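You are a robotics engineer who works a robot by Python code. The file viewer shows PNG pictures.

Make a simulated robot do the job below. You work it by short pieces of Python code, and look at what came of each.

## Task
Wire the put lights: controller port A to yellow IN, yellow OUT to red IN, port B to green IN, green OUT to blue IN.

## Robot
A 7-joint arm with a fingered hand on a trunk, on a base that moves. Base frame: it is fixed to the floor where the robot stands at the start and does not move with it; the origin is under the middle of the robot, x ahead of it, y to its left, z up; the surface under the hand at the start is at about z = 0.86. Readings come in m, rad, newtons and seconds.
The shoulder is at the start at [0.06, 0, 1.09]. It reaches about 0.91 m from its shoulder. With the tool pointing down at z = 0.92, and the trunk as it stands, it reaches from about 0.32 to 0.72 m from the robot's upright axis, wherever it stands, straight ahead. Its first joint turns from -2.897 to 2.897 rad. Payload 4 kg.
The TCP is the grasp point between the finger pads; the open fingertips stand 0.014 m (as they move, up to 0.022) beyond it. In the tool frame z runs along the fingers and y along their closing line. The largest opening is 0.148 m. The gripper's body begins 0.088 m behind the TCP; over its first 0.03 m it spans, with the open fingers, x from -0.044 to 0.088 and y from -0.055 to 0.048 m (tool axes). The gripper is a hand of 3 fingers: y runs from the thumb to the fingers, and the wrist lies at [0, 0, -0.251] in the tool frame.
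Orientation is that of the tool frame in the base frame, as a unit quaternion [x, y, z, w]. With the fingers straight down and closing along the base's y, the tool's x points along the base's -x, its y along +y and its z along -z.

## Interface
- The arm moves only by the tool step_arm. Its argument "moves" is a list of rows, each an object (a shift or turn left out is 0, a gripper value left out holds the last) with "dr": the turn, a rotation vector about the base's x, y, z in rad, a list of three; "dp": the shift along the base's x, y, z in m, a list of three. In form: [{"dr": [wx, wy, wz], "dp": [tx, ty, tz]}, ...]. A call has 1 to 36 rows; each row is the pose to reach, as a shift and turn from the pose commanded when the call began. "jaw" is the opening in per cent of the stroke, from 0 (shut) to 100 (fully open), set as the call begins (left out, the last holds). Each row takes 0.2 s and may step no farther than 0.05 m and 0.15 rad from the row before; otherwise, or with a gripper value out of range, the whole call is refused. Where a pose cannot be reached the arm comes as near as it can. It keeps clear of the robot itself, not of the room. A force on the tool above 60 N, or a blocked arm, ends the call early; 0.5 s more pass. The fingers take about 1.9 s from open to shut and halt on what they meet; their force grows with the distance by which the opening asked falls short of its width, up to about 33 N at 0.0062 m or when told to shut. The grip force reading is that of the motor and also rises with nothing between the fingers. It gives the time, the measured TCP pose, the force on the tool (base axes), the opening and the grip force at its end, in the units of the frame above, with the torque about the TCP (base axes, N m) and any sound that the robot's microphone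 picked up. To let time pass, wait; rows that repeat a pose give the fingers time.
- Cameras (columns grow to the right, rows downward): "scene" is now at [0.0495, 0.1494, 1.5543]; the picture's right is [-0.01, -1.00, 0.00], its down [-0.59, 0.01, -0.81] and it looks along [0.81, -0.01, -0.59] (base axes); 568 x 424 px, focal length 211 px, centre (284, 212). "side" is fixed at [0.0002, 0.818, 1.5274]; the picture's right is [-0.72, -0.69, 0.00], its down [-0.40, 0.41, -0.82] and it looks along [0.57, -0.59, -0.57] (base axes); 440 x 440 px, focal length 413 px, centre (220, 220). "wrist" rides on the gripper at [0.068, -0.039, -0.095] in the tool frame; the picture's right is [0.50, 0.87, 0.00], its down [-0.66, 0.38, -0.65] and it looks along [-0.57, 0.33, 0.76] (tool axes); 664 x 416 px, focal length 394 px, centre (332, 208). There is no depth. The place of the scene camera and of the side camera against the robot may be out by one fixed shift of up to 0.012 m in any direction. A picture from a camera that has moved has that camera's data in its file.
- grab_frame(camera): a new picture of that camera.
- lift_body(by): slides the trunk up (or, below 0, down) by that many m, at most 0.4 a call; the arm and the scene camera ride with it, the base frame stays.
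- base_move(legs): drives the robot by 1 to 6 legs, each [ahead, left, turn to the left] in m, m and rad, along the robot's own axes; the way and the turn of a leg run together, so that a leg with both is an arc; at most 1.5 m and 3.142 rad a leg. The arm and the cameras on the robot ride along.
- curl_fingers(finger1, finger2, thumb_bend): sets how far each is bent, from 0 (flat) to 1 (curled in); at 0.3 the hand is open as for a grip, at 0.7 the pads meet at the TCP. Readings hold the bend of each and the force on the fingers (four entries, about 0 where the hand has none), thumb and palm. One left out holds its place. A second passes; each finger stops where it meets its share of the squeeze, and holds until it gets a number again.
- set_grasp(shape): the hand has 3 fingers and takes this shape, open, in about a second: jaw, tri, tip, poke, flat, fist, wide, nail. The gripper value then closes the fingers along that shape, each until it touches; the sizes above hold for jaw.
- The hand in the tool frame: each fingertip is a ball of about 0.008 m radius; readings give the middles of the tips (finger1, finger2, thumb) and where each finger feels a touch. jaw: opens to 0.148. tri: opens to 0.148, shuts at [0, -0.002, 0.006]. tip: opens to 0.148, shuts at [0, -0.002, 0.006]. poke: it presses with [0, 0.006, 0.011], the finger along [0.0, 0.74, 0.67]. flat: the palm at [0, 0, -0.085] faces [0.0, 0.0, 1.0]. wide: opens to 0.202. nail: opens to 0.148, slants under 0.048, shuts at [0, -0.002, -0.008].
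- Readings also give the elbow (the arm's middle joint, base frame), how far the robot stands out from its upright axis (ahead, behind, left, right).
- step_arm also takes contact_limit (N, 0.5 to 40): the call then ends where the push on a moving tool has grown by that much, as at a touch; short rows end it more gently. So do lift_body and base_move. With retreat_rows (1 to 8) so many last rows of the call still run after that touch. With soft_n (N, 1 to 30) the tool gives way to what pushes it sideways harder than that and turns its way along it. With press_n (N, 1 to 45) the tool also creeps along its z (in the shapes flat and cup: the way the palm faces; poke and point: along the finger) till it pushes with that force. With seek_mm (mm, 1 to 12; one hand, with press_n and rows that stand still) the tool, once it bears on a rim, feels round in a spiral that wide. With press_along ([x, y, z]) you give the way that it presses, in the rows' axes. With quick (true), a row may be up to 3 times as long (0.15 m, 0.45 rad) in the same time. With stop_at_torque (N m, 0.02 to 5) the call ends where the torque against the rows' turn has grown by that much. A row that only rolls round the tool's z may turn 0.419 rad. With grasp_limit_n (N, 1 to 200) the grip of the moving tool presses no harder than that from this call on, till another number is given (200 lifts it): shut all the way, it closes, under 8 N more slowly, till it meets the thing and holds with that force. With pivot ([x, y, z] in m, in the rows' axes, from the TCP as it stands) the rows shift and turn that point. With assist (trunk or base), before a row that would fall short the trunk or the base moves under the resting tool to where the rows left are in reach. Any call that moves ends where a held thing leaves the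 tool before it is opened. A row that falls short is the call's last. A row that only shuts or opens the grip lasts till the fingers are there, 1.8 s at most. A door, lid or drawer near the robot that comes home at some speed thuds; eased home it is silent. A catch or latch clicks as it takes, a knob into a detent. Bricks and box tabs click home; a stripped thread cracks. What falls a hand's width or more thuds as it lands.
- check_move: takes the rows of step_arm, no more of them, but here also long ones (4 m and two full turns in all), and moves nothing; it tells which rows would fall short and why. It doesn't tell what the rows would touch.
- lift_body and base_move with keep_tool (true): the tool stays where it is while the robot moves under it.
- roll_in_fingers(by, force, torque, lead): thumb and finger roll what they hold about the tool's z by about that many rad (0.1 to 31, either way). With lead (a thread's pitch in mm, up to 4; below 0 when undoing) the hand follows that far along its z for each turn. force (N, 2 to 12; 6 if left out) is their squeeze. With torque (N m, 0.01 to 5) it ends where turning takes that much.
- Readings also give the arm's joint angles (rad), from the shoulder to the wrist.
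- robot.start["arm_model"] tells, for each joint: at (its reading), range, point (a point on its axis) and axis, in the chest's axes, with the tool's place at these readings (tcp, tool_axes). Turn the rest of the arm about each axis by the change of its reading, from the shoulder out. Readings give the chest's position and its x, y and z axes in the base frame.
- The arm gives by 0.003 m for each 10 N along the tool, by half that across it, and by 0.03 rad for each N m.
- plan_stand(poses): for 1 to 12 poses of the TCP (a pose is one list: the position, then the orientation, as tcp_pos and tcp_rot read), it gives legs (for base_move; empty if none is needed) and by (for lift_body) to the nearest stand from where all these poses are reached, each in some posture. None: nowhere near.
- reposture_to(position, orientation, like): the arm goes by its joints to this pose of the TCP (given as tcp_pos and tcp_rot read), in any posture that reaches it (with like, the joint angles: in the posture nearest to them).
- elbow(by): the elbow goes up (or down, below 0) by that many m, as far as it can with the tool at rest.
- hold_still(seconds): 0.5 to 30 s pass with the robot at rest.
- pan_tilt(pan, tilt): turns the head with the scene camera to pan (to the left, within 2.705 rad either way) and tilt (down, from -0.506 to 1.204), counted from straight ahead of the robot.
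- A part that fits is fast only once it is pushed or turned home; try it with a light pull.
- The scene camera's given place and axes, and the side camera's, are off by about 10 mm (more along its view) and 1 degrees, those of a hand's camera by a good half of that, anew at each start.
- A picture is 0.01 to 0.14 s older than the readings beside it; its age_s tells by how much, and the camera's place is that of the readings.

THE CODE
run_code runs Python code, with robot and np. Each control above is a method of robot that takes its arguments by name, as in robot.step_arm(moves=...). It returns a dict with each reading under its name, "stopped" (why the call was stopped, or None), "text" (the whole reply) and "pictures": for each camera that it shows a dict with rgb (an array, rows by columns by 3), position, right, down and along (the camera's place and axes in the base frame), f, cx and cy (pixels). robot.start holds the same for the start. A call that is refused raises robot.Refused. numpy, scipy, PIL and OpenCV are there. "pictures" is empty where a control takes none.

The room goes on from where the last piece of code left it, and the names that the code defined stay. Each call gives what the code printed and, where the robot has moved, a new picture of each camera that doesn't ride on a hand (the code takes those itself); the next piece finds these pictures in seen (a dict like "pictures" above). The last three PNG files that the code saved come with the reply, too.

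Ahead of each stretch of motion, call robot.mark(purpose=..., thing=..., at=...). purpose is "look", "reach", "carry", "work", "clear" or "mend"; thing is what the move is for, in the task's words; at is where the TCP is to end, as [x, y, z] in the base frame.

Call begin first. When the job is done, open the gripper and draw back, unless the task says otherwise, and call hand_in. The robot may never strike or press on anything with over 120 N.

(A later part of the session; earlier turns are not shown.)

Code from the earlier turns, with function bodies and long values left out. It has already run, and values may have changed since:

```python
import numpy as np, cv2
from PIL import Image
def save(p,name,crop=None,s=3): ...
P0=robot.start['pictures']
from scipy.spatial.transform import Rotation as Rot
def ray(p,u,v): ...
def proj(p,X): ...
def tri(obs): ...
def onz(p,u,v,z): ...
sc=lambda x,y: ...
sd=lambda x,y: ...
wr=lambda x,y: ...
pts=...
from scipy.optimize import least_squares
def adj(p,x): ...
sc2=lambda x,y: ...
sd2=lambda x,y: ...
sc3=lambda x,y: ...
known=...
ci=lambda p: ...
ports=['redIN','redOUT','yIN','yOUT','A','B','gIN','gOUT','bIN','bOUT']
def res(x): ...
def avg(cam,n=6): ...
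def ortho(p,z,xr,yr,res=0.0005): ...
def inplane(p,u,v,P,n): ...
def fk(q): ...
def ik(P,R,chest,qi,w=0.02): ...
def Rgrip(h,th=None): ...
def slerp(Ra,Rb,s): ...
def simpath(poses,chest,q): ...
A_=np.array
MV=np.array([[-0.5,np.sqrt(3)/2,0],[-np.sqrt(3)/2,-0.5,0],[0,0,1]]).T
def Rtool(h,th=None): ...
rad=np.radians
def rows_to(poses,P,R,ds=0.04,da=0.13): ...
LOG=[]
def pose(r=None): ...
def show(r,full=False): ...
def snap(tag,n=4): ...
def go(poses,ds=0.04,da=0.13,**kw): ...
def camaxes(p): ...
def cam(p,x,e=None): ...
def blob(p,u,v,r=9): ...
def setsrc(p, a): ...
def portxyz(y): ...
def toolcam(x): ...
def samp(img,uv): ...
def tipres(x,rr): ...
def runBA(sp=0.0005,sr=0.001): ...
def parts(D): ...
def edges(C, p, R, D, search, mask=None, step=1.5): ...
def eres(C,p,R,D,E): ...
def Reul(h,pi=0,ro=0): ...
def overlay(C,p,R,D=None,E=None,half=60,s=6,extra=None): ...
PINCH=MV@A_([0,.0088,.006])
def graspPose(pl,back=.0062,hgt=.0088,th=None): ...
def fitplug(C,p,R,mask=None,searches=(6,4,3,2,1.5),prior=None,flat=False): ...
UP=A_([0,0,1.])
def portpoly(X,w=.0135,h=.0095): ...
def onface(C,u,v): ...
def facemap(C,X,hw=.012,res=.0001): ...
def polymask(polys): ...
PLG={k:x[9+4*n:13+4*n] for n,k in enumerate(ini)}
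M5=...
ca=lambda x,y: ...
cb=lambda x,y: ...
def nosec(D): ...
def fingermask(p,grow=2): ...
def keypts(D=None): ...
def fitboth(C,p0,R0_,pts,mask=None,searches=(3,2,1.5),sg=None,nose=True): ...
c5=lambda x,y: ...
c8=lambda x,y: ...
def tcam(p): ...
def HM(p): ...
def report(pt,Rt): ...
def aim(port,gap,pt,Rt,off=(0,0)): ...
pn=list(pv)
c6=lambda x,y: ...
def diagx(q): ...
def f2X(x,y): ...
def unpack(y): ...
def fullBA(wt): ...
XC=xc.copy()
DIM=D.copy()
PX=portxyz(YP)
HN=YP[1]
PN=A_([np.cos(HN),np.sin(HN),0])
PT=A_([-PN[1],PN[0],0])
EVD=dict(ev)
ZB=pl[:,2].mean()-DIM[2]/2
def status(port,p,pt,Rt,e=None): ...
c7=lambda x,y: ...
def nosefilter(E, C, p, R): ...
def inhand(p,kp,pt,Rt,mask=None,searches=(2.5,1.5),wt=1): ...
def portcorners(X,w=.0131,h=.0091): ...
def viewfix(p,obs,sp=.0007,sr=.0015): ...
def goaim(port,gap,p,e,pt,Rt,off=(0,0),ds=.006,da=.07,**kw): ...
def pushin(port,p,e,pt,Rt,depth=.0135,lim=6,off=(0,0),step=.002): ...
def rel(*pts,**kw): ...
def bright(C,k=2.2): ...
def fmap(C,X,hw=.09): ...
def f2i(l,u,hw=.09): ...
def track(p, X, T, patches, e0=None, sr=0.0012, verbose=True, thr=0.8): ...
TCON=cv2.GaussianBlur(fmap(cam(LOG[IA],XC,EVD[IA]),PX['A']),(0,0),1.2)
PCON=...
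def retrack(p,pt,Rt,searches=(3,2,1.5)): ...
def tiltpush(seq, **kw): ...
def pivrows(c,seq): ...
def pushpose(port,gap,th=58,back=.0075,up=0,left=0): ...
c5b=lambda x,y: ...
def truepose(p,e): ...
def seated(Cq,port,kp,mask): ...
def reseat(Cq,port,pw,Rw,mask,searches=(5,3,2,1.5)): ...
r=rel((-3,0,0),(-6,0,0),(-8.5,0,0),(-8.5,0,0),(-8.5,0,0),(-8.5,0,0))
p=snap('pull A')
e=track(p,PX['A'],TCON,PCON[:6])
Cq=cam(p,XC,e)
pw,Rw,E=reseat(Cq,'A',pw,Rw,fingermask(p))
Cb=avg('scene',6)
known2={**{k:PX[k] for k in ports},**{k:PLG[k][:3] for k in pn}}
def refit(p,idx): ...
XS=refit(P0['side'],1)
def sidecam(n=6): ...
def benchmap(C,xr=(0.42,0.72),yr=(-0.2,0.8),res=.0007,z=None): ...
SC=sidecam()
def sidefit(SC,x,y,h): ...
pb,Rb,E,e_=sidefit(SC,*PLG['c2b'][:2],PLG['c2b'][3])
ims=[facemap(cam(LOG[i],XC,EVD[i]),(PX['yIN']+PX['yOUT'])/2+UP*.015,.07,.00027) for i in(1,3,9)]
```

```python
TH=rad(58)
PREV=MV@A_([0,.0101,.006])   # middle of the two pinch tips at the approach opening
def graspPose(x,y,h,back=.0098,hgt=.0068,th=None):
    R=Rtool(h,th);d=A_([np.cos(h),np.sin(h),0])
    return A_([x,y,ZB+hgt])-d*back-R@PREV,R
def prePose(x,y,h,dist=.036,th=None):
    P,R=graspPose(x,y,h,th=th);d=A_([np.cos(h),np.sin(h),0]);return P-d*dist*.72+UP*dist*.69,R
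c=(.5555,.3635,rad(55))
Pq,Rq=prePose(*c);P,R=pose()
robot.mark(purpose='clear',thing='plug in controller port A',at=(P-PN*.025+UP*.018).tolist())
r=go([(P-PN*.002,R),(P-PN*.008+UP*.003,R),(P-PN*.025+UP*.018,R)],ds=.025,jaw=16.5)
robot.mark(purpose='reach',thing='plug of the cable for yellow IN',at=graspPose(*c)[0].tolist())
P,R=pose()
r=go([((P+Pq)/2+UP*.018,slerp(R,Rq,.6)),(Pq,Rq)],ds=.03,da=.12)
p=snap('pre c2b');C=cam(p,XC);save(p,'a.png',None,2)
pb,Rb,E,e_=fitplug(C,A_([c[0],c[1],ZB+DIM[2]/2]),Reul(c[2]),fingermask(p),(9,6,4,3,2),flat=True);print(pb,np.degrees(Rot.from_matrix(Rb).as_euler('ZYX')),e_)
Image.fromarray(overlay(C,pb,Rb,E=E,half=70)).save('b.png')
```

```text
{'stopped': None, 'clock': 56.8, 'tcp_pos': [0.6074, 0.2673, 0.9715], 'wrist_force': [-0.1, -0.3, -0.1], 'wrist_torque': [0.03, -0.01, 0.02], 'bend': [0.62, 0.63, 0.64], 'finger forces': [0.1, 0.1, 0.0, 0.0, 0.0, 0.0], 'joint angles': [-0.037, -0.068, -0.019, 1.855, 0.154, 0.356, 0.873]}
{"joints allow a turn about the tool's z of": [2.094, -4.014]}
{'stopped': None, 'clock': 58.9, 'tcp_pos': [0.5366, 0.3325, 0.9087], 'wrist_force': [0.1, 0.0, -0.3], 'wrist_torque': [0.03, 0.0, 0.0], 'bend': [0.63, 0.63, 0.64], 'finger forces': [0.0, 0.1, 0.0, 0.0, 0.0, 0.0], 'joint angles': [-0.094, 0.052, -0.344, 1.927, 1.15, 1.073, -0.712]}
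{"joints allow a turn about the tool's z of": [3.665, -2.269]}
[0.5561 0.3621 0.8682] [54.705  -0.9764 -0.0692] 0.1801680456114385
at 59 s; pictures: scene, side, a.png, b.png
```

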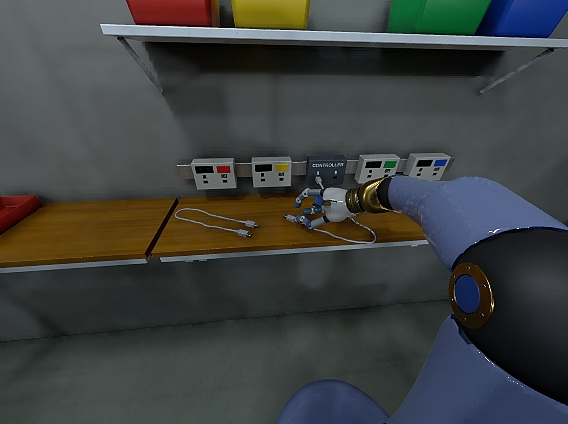

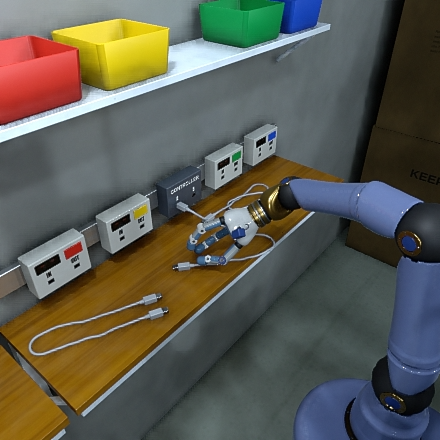

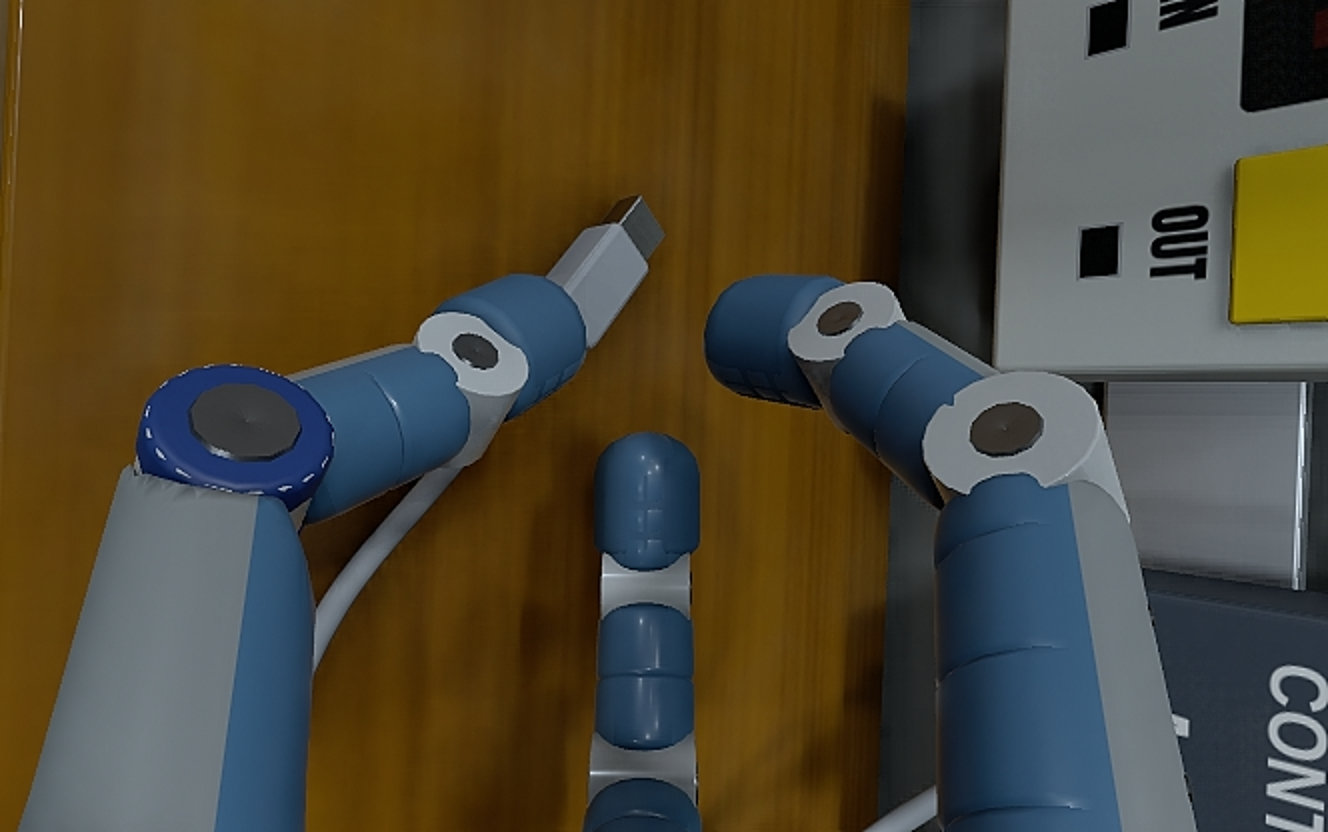

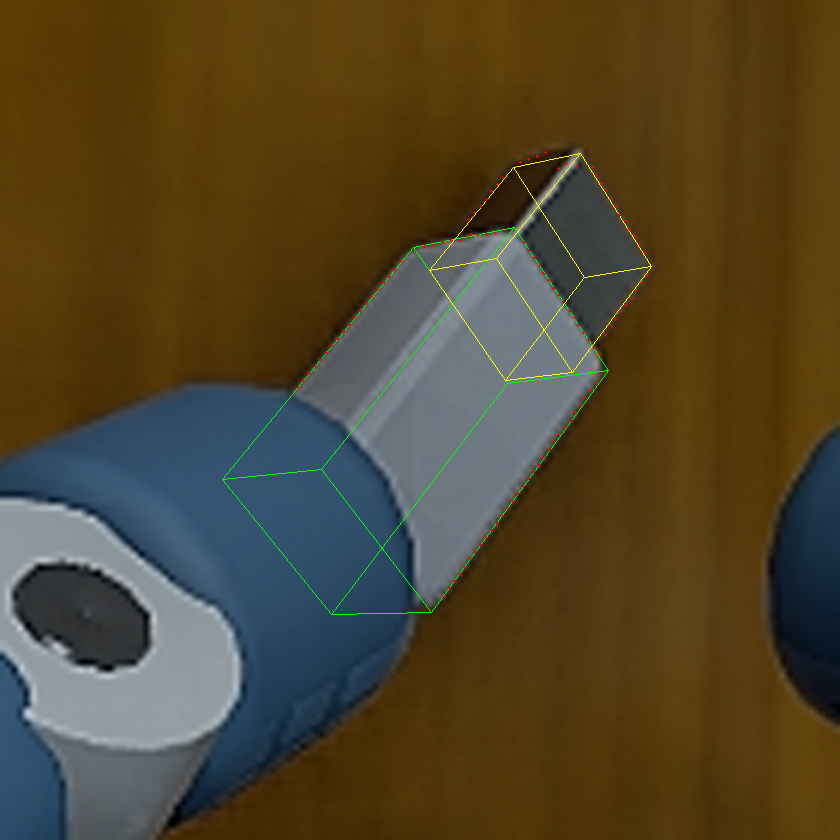

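```python
def grab(pb,Rb,lim=18,back=.0098,th=None):
    h=np.arctan2(Rb[1,0],Rb[0,0]);Pg,Rg=graspPose(pb[0],pb[1],h,back=back,th=th);d=A_([np.cos(h),np.sin(h),0])
    r=go([(Pg-d*.006+UP*.011,Rg),(Pg-d*.001+UP*.003,Rg),(Pg,Rg)],ds=.006,contact_limit=2.5,grasp_limit_n=lim);print(Pg)
    return r
r=grab(pb,Rb)
p=snap('at c2b');C=cam(p,XC)
pb2,Rb2,E,e_=fitplug(C,pb,Rb,fingermask(p)|M5,(6,4,3,2),flat=True);P,R=pose()
for t in r['fingertips']: print(Rb2.T@(P+R@A_(t)-pb2))
Image.fromarray(overlay(C,pb2,Rb2,E=E,half=70)).save('b.png')
```

```text
{'stopped': "stopped in row 8: the force on the tool changed by as much as was asked; the commanded pose now lies on the row's line, as far along as the tool got", 'clock': 61.3, 'tcp_pos': [0.5501, 0.3556, 0.8807], 'wrist_force': [0.0, -0.1, 1.6], 'wrist_torque': [0.05, -0.01, -0.02], 'bend': [0.63, 0.64, 0.63], 'finger forces': [0.0, 0.3, 0.1, 0.0, 0.9, 0.0], 'joint angles': [-0.122, 0.106, -0.309, 1.957, 1.225, 0.99, -0.77]}
{'touch': [None, [-0.0246, 0.0098, 0.0114], [-0.0053, -0.0216, 0.014]], "joints allow a turn about the tool's z of": [3.665, -2.094], 'stopped in row 8': "the force on the tool changed by as much as was asked; the commanded pose now lies on the row's line, as far along as the tool got"}
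[0.5506 0.3543 0.8807]
[0.0082 0.0007 0.0251]
[-0.0087 -0.0166  0.0006]
[-0.0094  0.0187  0.0011]
at 61 s; pictures: scene, side, b.png
```

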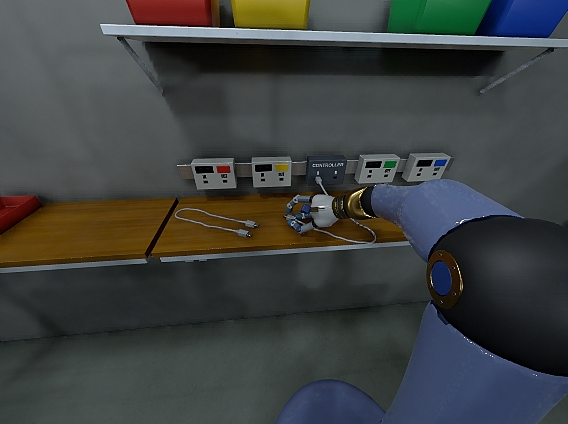

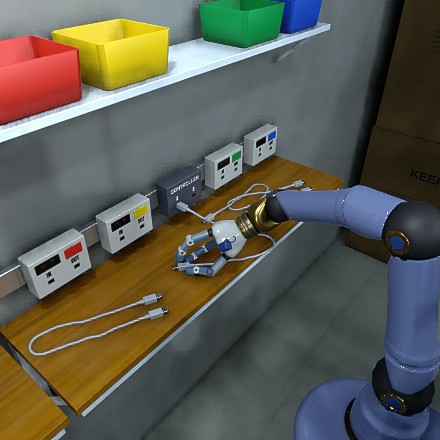

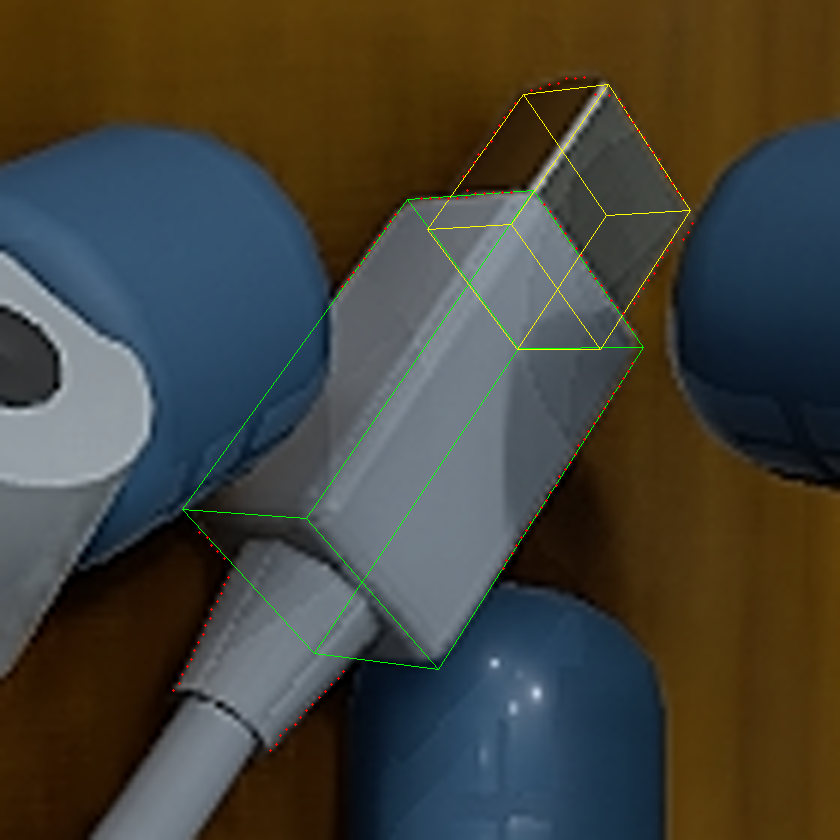

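```python
r=robot.curl_fingers(finger1=0.70,finger2=0.73,thumb_bend=0.72);show(r);print(r['fingertips'])
p=snap('shut c2b');save(bright(p,1.5),'a.png',(255,100,395,265),7)
```

```text
{'stopped': None, 'clock': 62.3, 'tcp_pos': [0.5501, 0.3554, 0.8808], 'wrist_force': [-0.4, -0.2, 1.3], 'wrist_torque': [0.0, -0.01, -0.02], 'bend': [0.7, 0.67, 0.67], 'finger forces': [0.0, 4.6, 0.0, 0.0, 5.6, 0.0], 'joint angles': [-0.122, 0.106, -0.309, 1.957, 1.223, 0.991, -0.77]}
{'mean force': [0.18, -0.13, 0.79], 'touch': [None, [-0.0083, 0.0033, 0.007], [-0.0015, -0.0118, 0.009]]}
[[0.0078, 0.0042, 0.0069], [-0.0101, 0.0083, 0.0058], [0.0002, -0.016, 0.0084]]
at 62 s; pictures: scene, side, a.png
```

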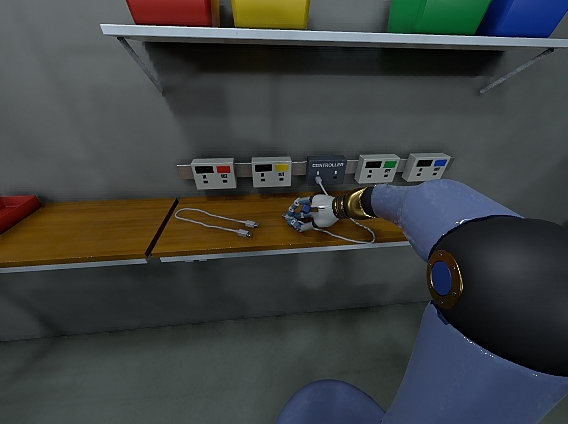

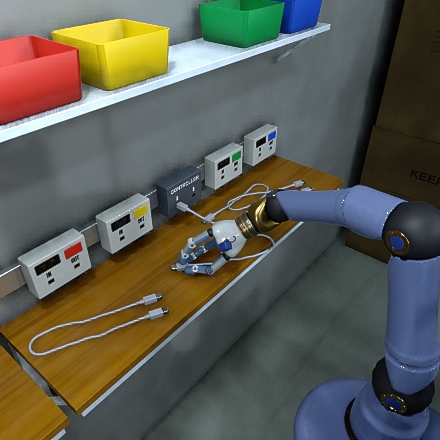

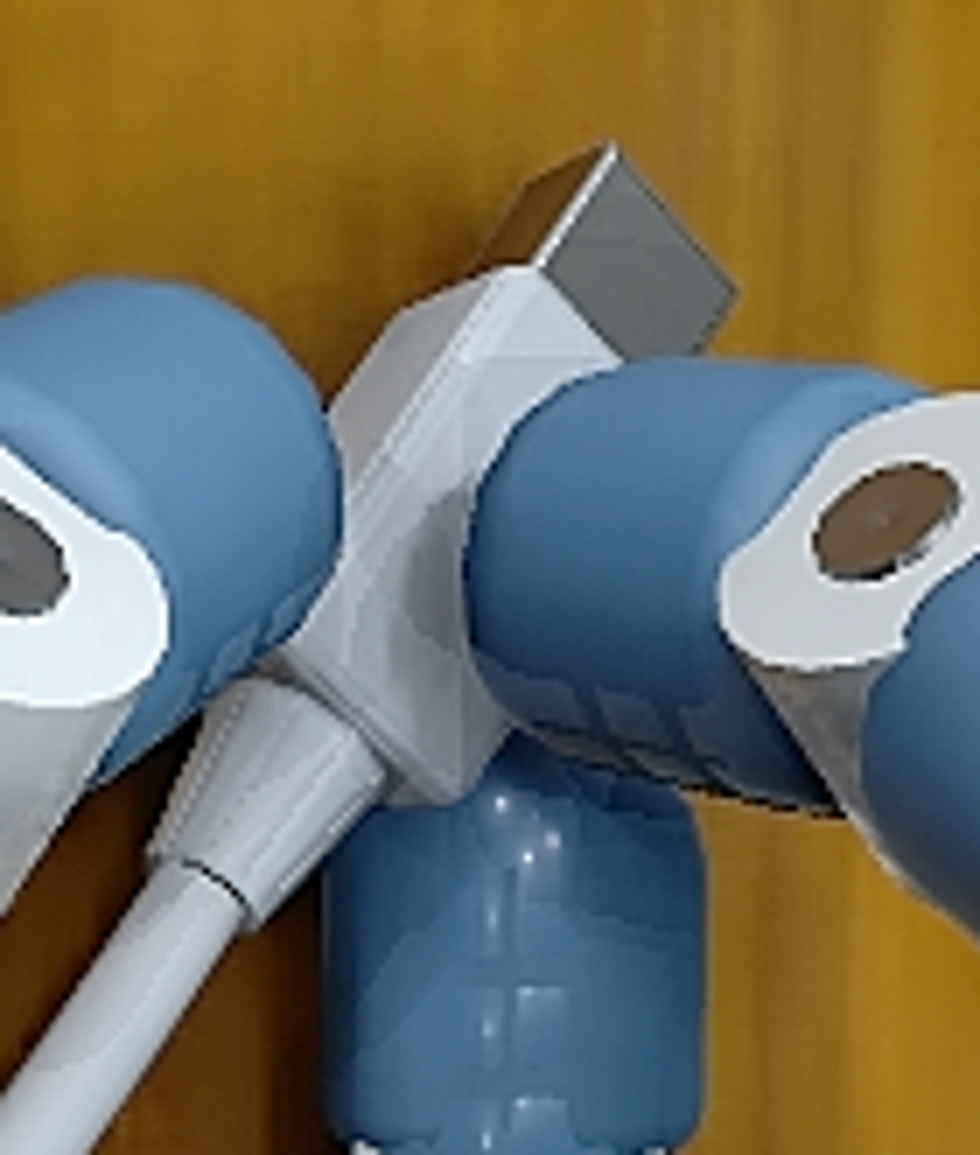

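```python
def HM(p): return fingermask(p)|polymask([[(440,320),(520,320),(560,385),(520,450),(380,535),(200,460),(200,370)]])
RPT=(Reul(0).T@Rtool(0)).T
kp={'ntl':c7(612,147),'nbl':c7(527,187),'ntr':c7(738,293),'ftl':c7(525,268),'fbl':c7(403,312),'rtl':c7(290,645),'rtr':c7(460,800),'boot':c7(198,893)}
pt,Rt,E=inhand(p,kp,PINCH+RPT@A_([.008,0,0]),RPT)
Image.fromarray(overlay(tcam(p),pt,Rt,E=E,half=75,s=6)).save('b.png')
def carry(port,pt,Rt,gap=.015,lift=.03,mid=None):
    Pa,Ra=aim(port,gap,pt,Rt);P,R=pose()
    m=[((P+Pa)/2-PN*.008+UP*.018,slerp(R,Ra,.6))] if mid is None else mid
    path=[(P+UP*.008,R),(P+UP*lift,slerp(R,Ra,.08))]+m+[(Pa-PN*.008,Ra),(Pa,Ra)]
    print(robot.check_move(moves=rows_to(path,P,R,.028,.12))['text'][:300]);return path
path=carry('yIN',pt,Rt)
```

```text
corner res [[0.4, 0.1], [0.4, 0.0], [0.1, -0.1], [-0.1, -1.0], [-0.4, 0.4], [-2.3, -2.8], [0.1, 1.2], [0.1, 0.2]]
plug in V [-0.0016  0.0019  0.015 ] yaw,pitch,roll deg [ -0.3174   0.7289 -12.5071] nose V [-0.0015 -0.011   0.0362]
  tip in plug frame [-0.0013 -0.0042  0.0127]
  tip in plug frame [-0.0092 -0.0141 -0.0006]
  tip in plug frame [-0.0088  0.0124  0.001 ]
  touch [-0.0087 -0.0087 -0.0009]
  touch [-0.0079  0.0079  0.0003]
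every row is in reach
fingertips at the last pose, as now bent (base frame): [[0.62, 0.444, 0.958], [0.614, 0.433, 0.944], [0.611, 0.459, 0.945]]
at 62 s; pictures: scene, side, b.png
```

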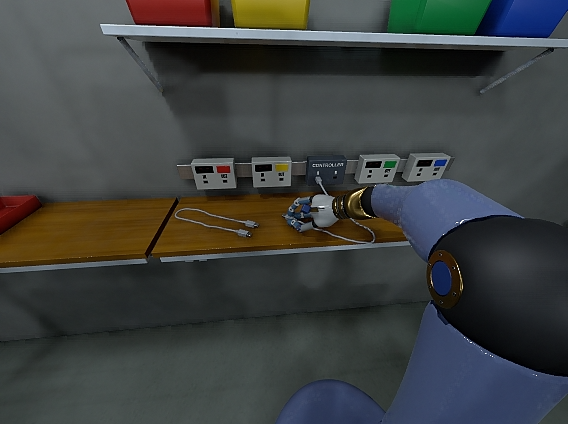

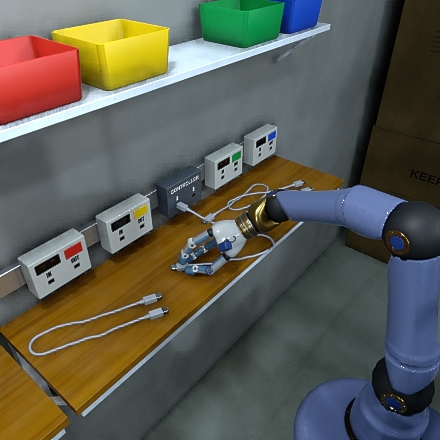

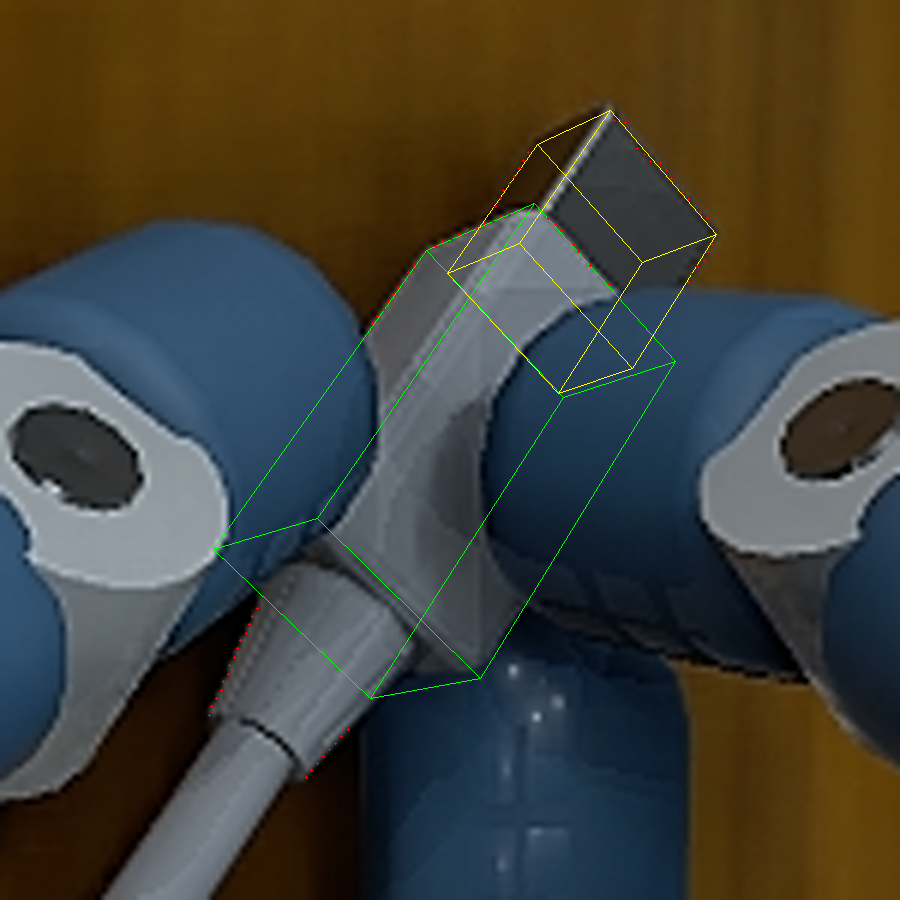

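```python
robot.mark(purpose='carry',thing='plug to yellow IN',at=path[-1][0].tolist())
r=go(path,ds=.028,da=.12);print(r['fingertips'])
p=snap('pre yIN',6);save(p,'a.png',None,2);save(bright(p,1.5),'b.png',(255,70,415,265),6)
```

```text
{'stopped': None, 'clock': 64.8, 'tcp_pos': [0.6103, 0.4437, 0.9512], 'wrist_force': [-0.1, -0.2, -0.2], 'wrist_torque': [-0.02, 0.0, 0.04], 'bend': [0.7, 0.67, 0.67], 'finger forces': [0.0, 3.9, 0.0, 0.0, 3.9, 0.0], 'joint angles': [-0.087, 0.049, 0.347, 1.817, -0.684, 0.314, 2.056]}
{'touch': [None, [-0.0089, 0.0032, 0.0072], [-0.0018, -0.0105, 0.0077]], "joints allow a turn about the tool's z of": [0.873, -5.411]}
[[0.0074, 0.0042, 0.0058], [-0.0118, 0.0079, 0.0075], [0.0002, -0.016, 0.0084]]
at 65 s; pictures: scene, side, a.png, b.png
```

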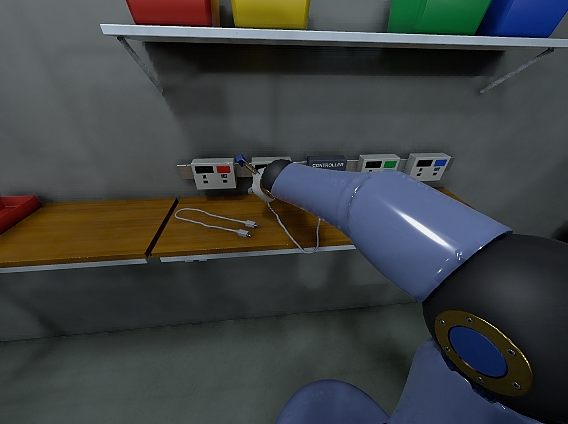

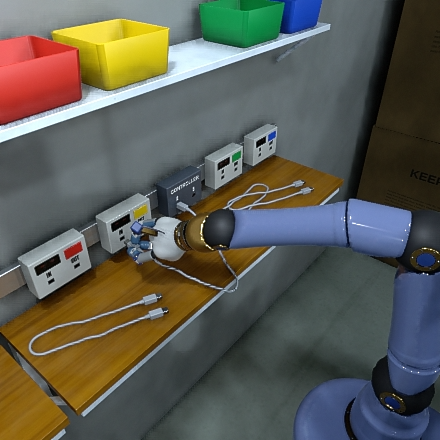

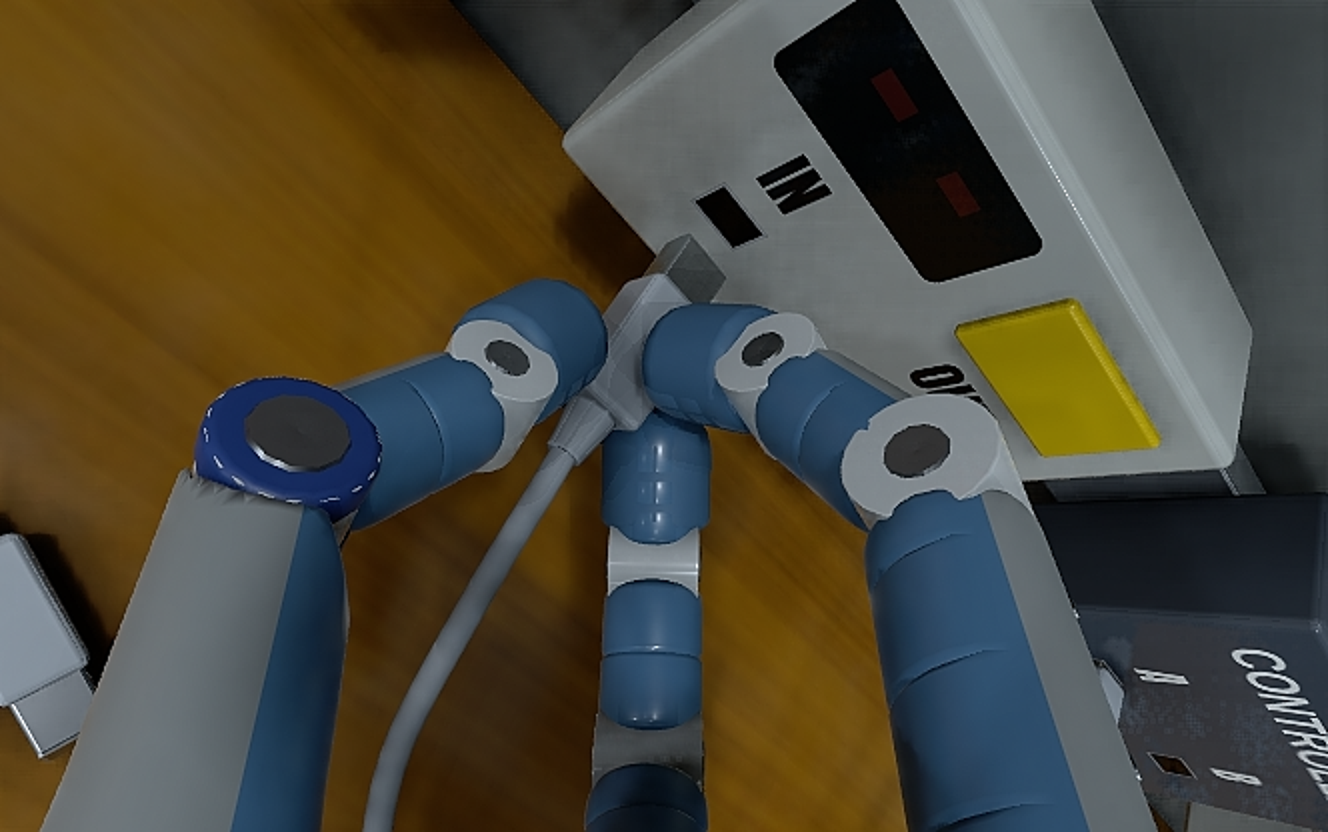

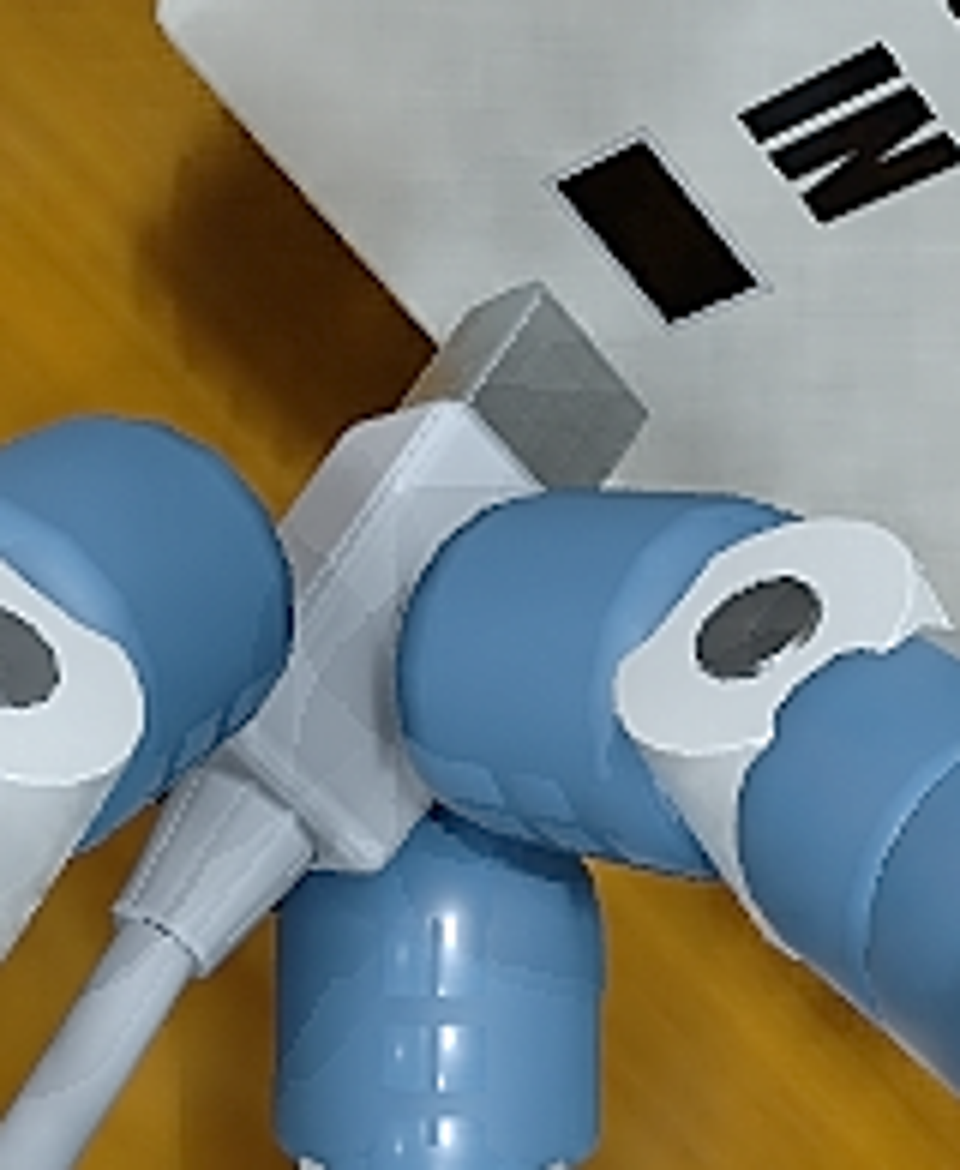

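```python
r=robot.curl_fingers(thumb_bend=0.72);show(r);print(r['fingertips'])
p=snap('pre yIN2',6);save(bright(p,1.5),'b.png',(255,70,415,265),6)
TY3=cv2.GaussianBlur(fmap(cam(LOG[3],XC,EVD[3]),PX['yIN']),(0,0),1.2)
PY3=[(0,0,.010,.008),(0,.0185,.008,.009),(-.029,.031,.006,.006),(-.029,.051,.006,.006),(-.0145,.045,.007,.005)]
e=track(p,PX['yIN'],TY3,PY3,thr=.7)
C=cam(p,XC,e);uB=blob(C,585,382.5,r=16);print(uB,proj(C,PX['B']))
Image.fromarray(np.clip(np.hstack([TY3,fmap(C,PX['yIN'])])*1.6,0,255).astype(np.uint8)[100:650]).save('a.png')
```

```text
{'stopped': None, 'clock': 65.7, 'tcp_pos': [0.61, 0.4433, 0.9513], 'wrist_force': [-0.4, -0.8, -0.4], 'wrist_torque': [0.0, -0.06, -0.03], 'bend': [0.7, 0.65, 0.69], 'finger forces': [0.1, 7.3, 0.0, 0.0, 7.3, 0.0], 'joint angles': [-0.089, 0.047, 0.346, 1.82, -0.688, 0.311, 2.059]}
{'mean force': [-0.1, 0.09, 0.08], 'touch': [None, [-0.0099, 0.0058, 0.0067], [-0.0024, -0.0071, 0.0068]]}
[[0.0074, 0.0042, 0.0058], [-0.0114, 0.0111, 0.0075], [-0.0002, -0.0118, 0.0069]]
track [0.99, 0.96, 1.0, 1.0, 0.9] e [-0.0002 -0.0009 -0.0005  0.0008 -0.0003 -0.0003] res [-0.2 -2.7  0.3  1.  -0.1  0.2 -0.3  0.3  0.3  0. ]
(np.float64(585.5557936507937), np.float64(381.7711904761905), 98.4375) [584.9926 380.7552]
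at 66 s; pictures: scene, side, b.png, a.png
```

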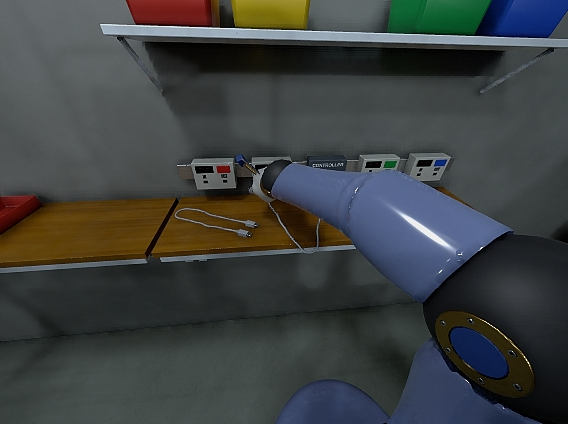

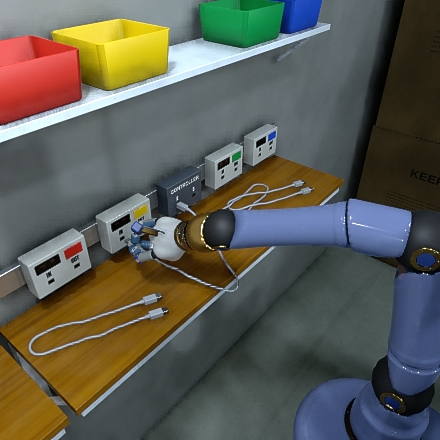

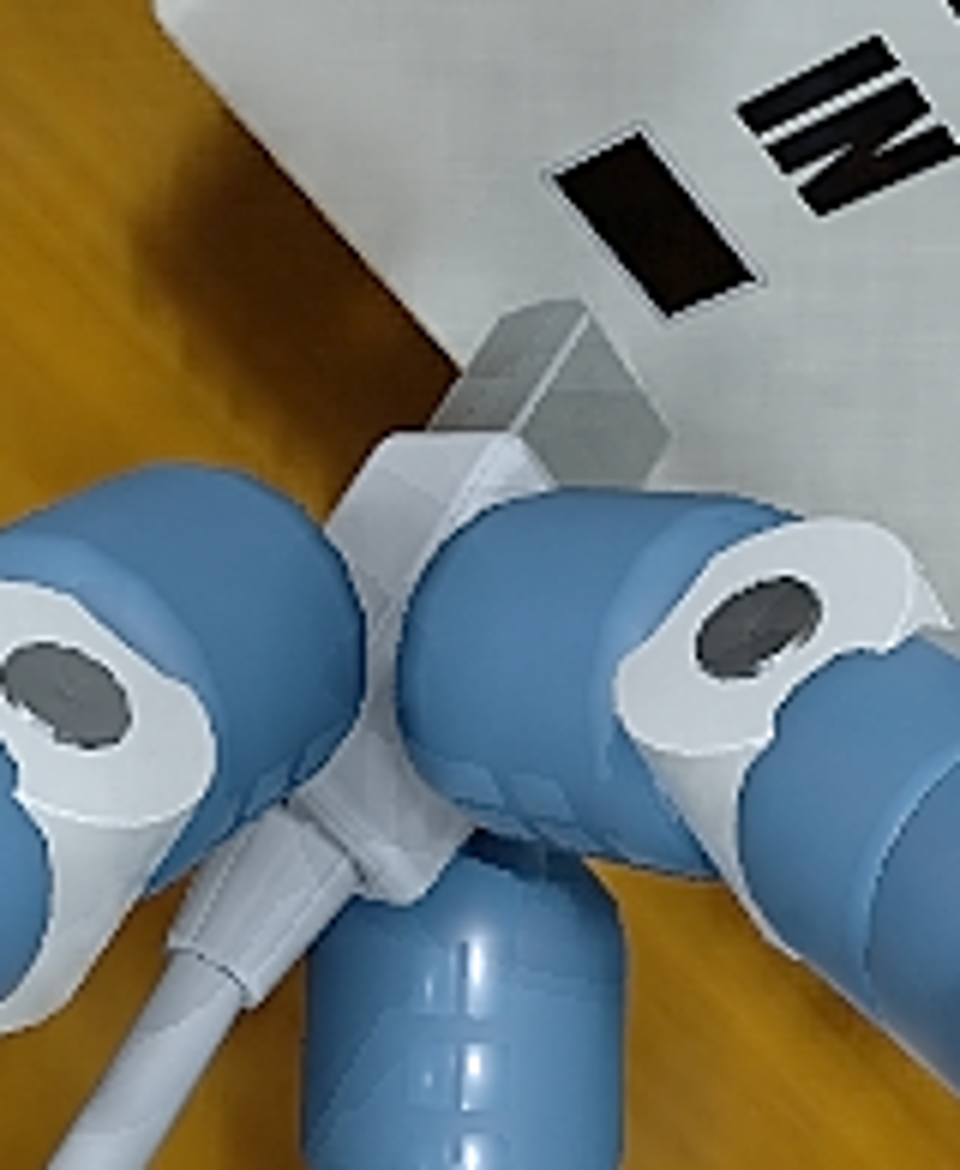

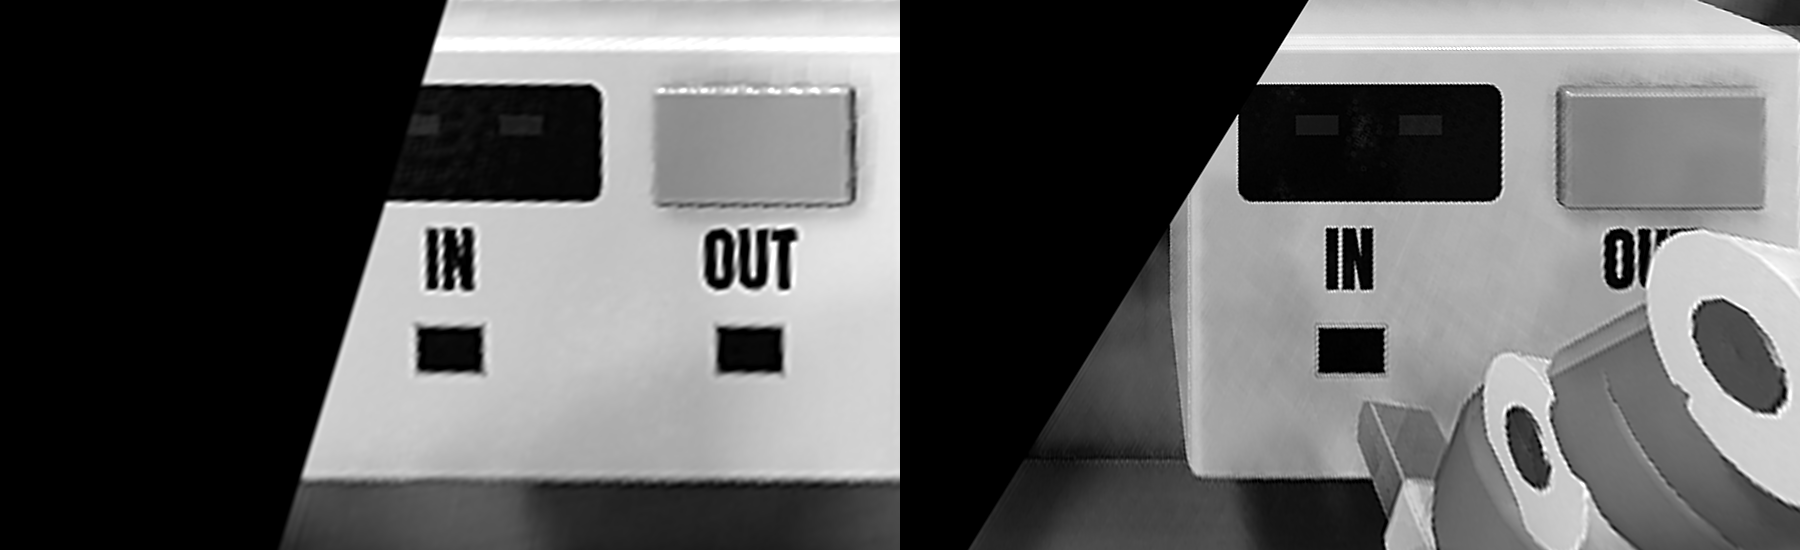

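```python
c6=lambda x,y:A_([255+x/6,70+y/6])
def HM(p): return fingermask(p)|polymask([[(470,330),(540,330),(590,385),(535,470),(380,535),(220,460),(220,370)]])
C=cam(p,XC,e);uI=blob(C,*proj(C,PX['yIN']),r=24)
e=viewfix(p,[(PX['yIN'],A_(uI[:2]),.08),(PX['B'],A_(uB[:2]),.5)]+[(PX['yIN']+PT*l+UP*u,proj(C,PX['yIN']+PT*l+UP*u),.4) for l,u,_,_ in PY3[1:]],sp=.001)
TIN=cv2.GaussianBlur(fmap(cam(p,XC,e),PX['yIN']),(0,0),1.2)
PIN=[(.006,.0045,.004,.003),(-.006,.0045,.004,.003),(0,.0185,.008,.009),(.021,.031,.005,.005),(-.029,.031,.005,.005),(-.029,.051,.005,.005),(.0065,.045,.007,.005),(-.0145,.045,.007,.005)]
kp={'ntl':c6(587,308),'nbl':c6(503,320),'ntr':c6(672,436),'ftl':c6(510,434),'fbl':c6(388,436),'rtr':c6(420,900),'boot':c6(211,976)}
pt,Rt,E=inhand(p,kp,pt,Rt)
P,R=status('yIN',p,pt,Rt,e)
Image.fromarray(overlay(bright(cam(p,XC,e),1.4),P+R@pt,R@Rt,E=E,half=80,s=6,extra=[portcorners(PX['yIN'])])).save('a.png')
robot.mark(purpose='work',thing='plug into yellow IN',at=aim('yIN',-.010,pt,Rt)[0].tolist())
r=goaim('yIN',.004,p,e,pt,Rt,off=(.0003,0),ds=.004,da=.06)
p=snap('near yIN',6);e=track(p,PX['yIN'],TIN,PIN);status('yIN',p,pt,Rt,e);save(bright(p,1.5),'b.png',(255,70,415,265),6)
```

```text
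view fix [-0.0002 -0.0008 -0.0004  0.0019 -0.0004  0.0009] res [-0.2 -0.4 -0.3 -0.9  0.3  0.6  0.3  0.5  0.2  0.5  0.2  0.5]
corner res [[0.0, 0.6], [-0.1, -0.2], [-0.0, -0.5], [0.2, -0.5], [-0.2, 0.0], [0.8, 1.7], [-0.3, 0.2]]
plug in V [0.0011 0.0008 0.0157] yaw,pitch,roll deg [ 4.7383 -4.7918 -0.2816] nose V [-0.001  -0.014   0.0355]
  tip in plug frame [-0.0023  0.0014  0.0134]
  tip in plug frame [-0.0099 -0.0135  0.0021]
  tip in plug frame [-0.0093  0.012   0.001 ]
  touch [-0.0109 -0.008   0.0015]
  touch [-0.0095  0.0068  0.0014]
nose-port mm (in, left, up) [-14.17  -1.77   0.7 ] yaw,pitch,roll [ 3.8 -6.5 12.2]
{'stopped': None, 'clock': 67.2, 'tcp_pos': [0.6203, 0.4513, 0.9545], 'wrist_force': [0.3, -0.2, -0.5], 'wrist_torque': [0.01, -0.01, 0.0], 'bend': [0.7, 0.65, 0.69], 'finger forces': [0.0, 7.4, 0.1, 0.1, 7.4, 0.0], 'joint angles': [-0.119, 0.175, 0.469, 1.595, -0.852, 0.71, 2.065]}
{'touch': [None, [-0.0101, 0.006, 0.0074], [-0.0027, -0.0074, 0.0077]], "joints allow a turn about the tool's z of": [0.873, -5.236]}
track [0.98, 0.99, 0.98, 1.0, 1.0, 0.99, 0.87, 0.88] e [-0.0014 -0.002   0.0012  0.0004 -0.0006 -0.0006] res [-0.2 -1.2  0.1 -0.4  0.6  0.3  0.4  0.8 -0.   0.5 -0.2  0.8 -0.9 -1.6  0.4  0.6]
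nose-port mm (in, left, up) [-5.31 -0.46  1.68] yaw,pitch,roll [ 0.  -0.2 -0.1]
at 67 s; pictures: scene, side, a.png, b.png
```

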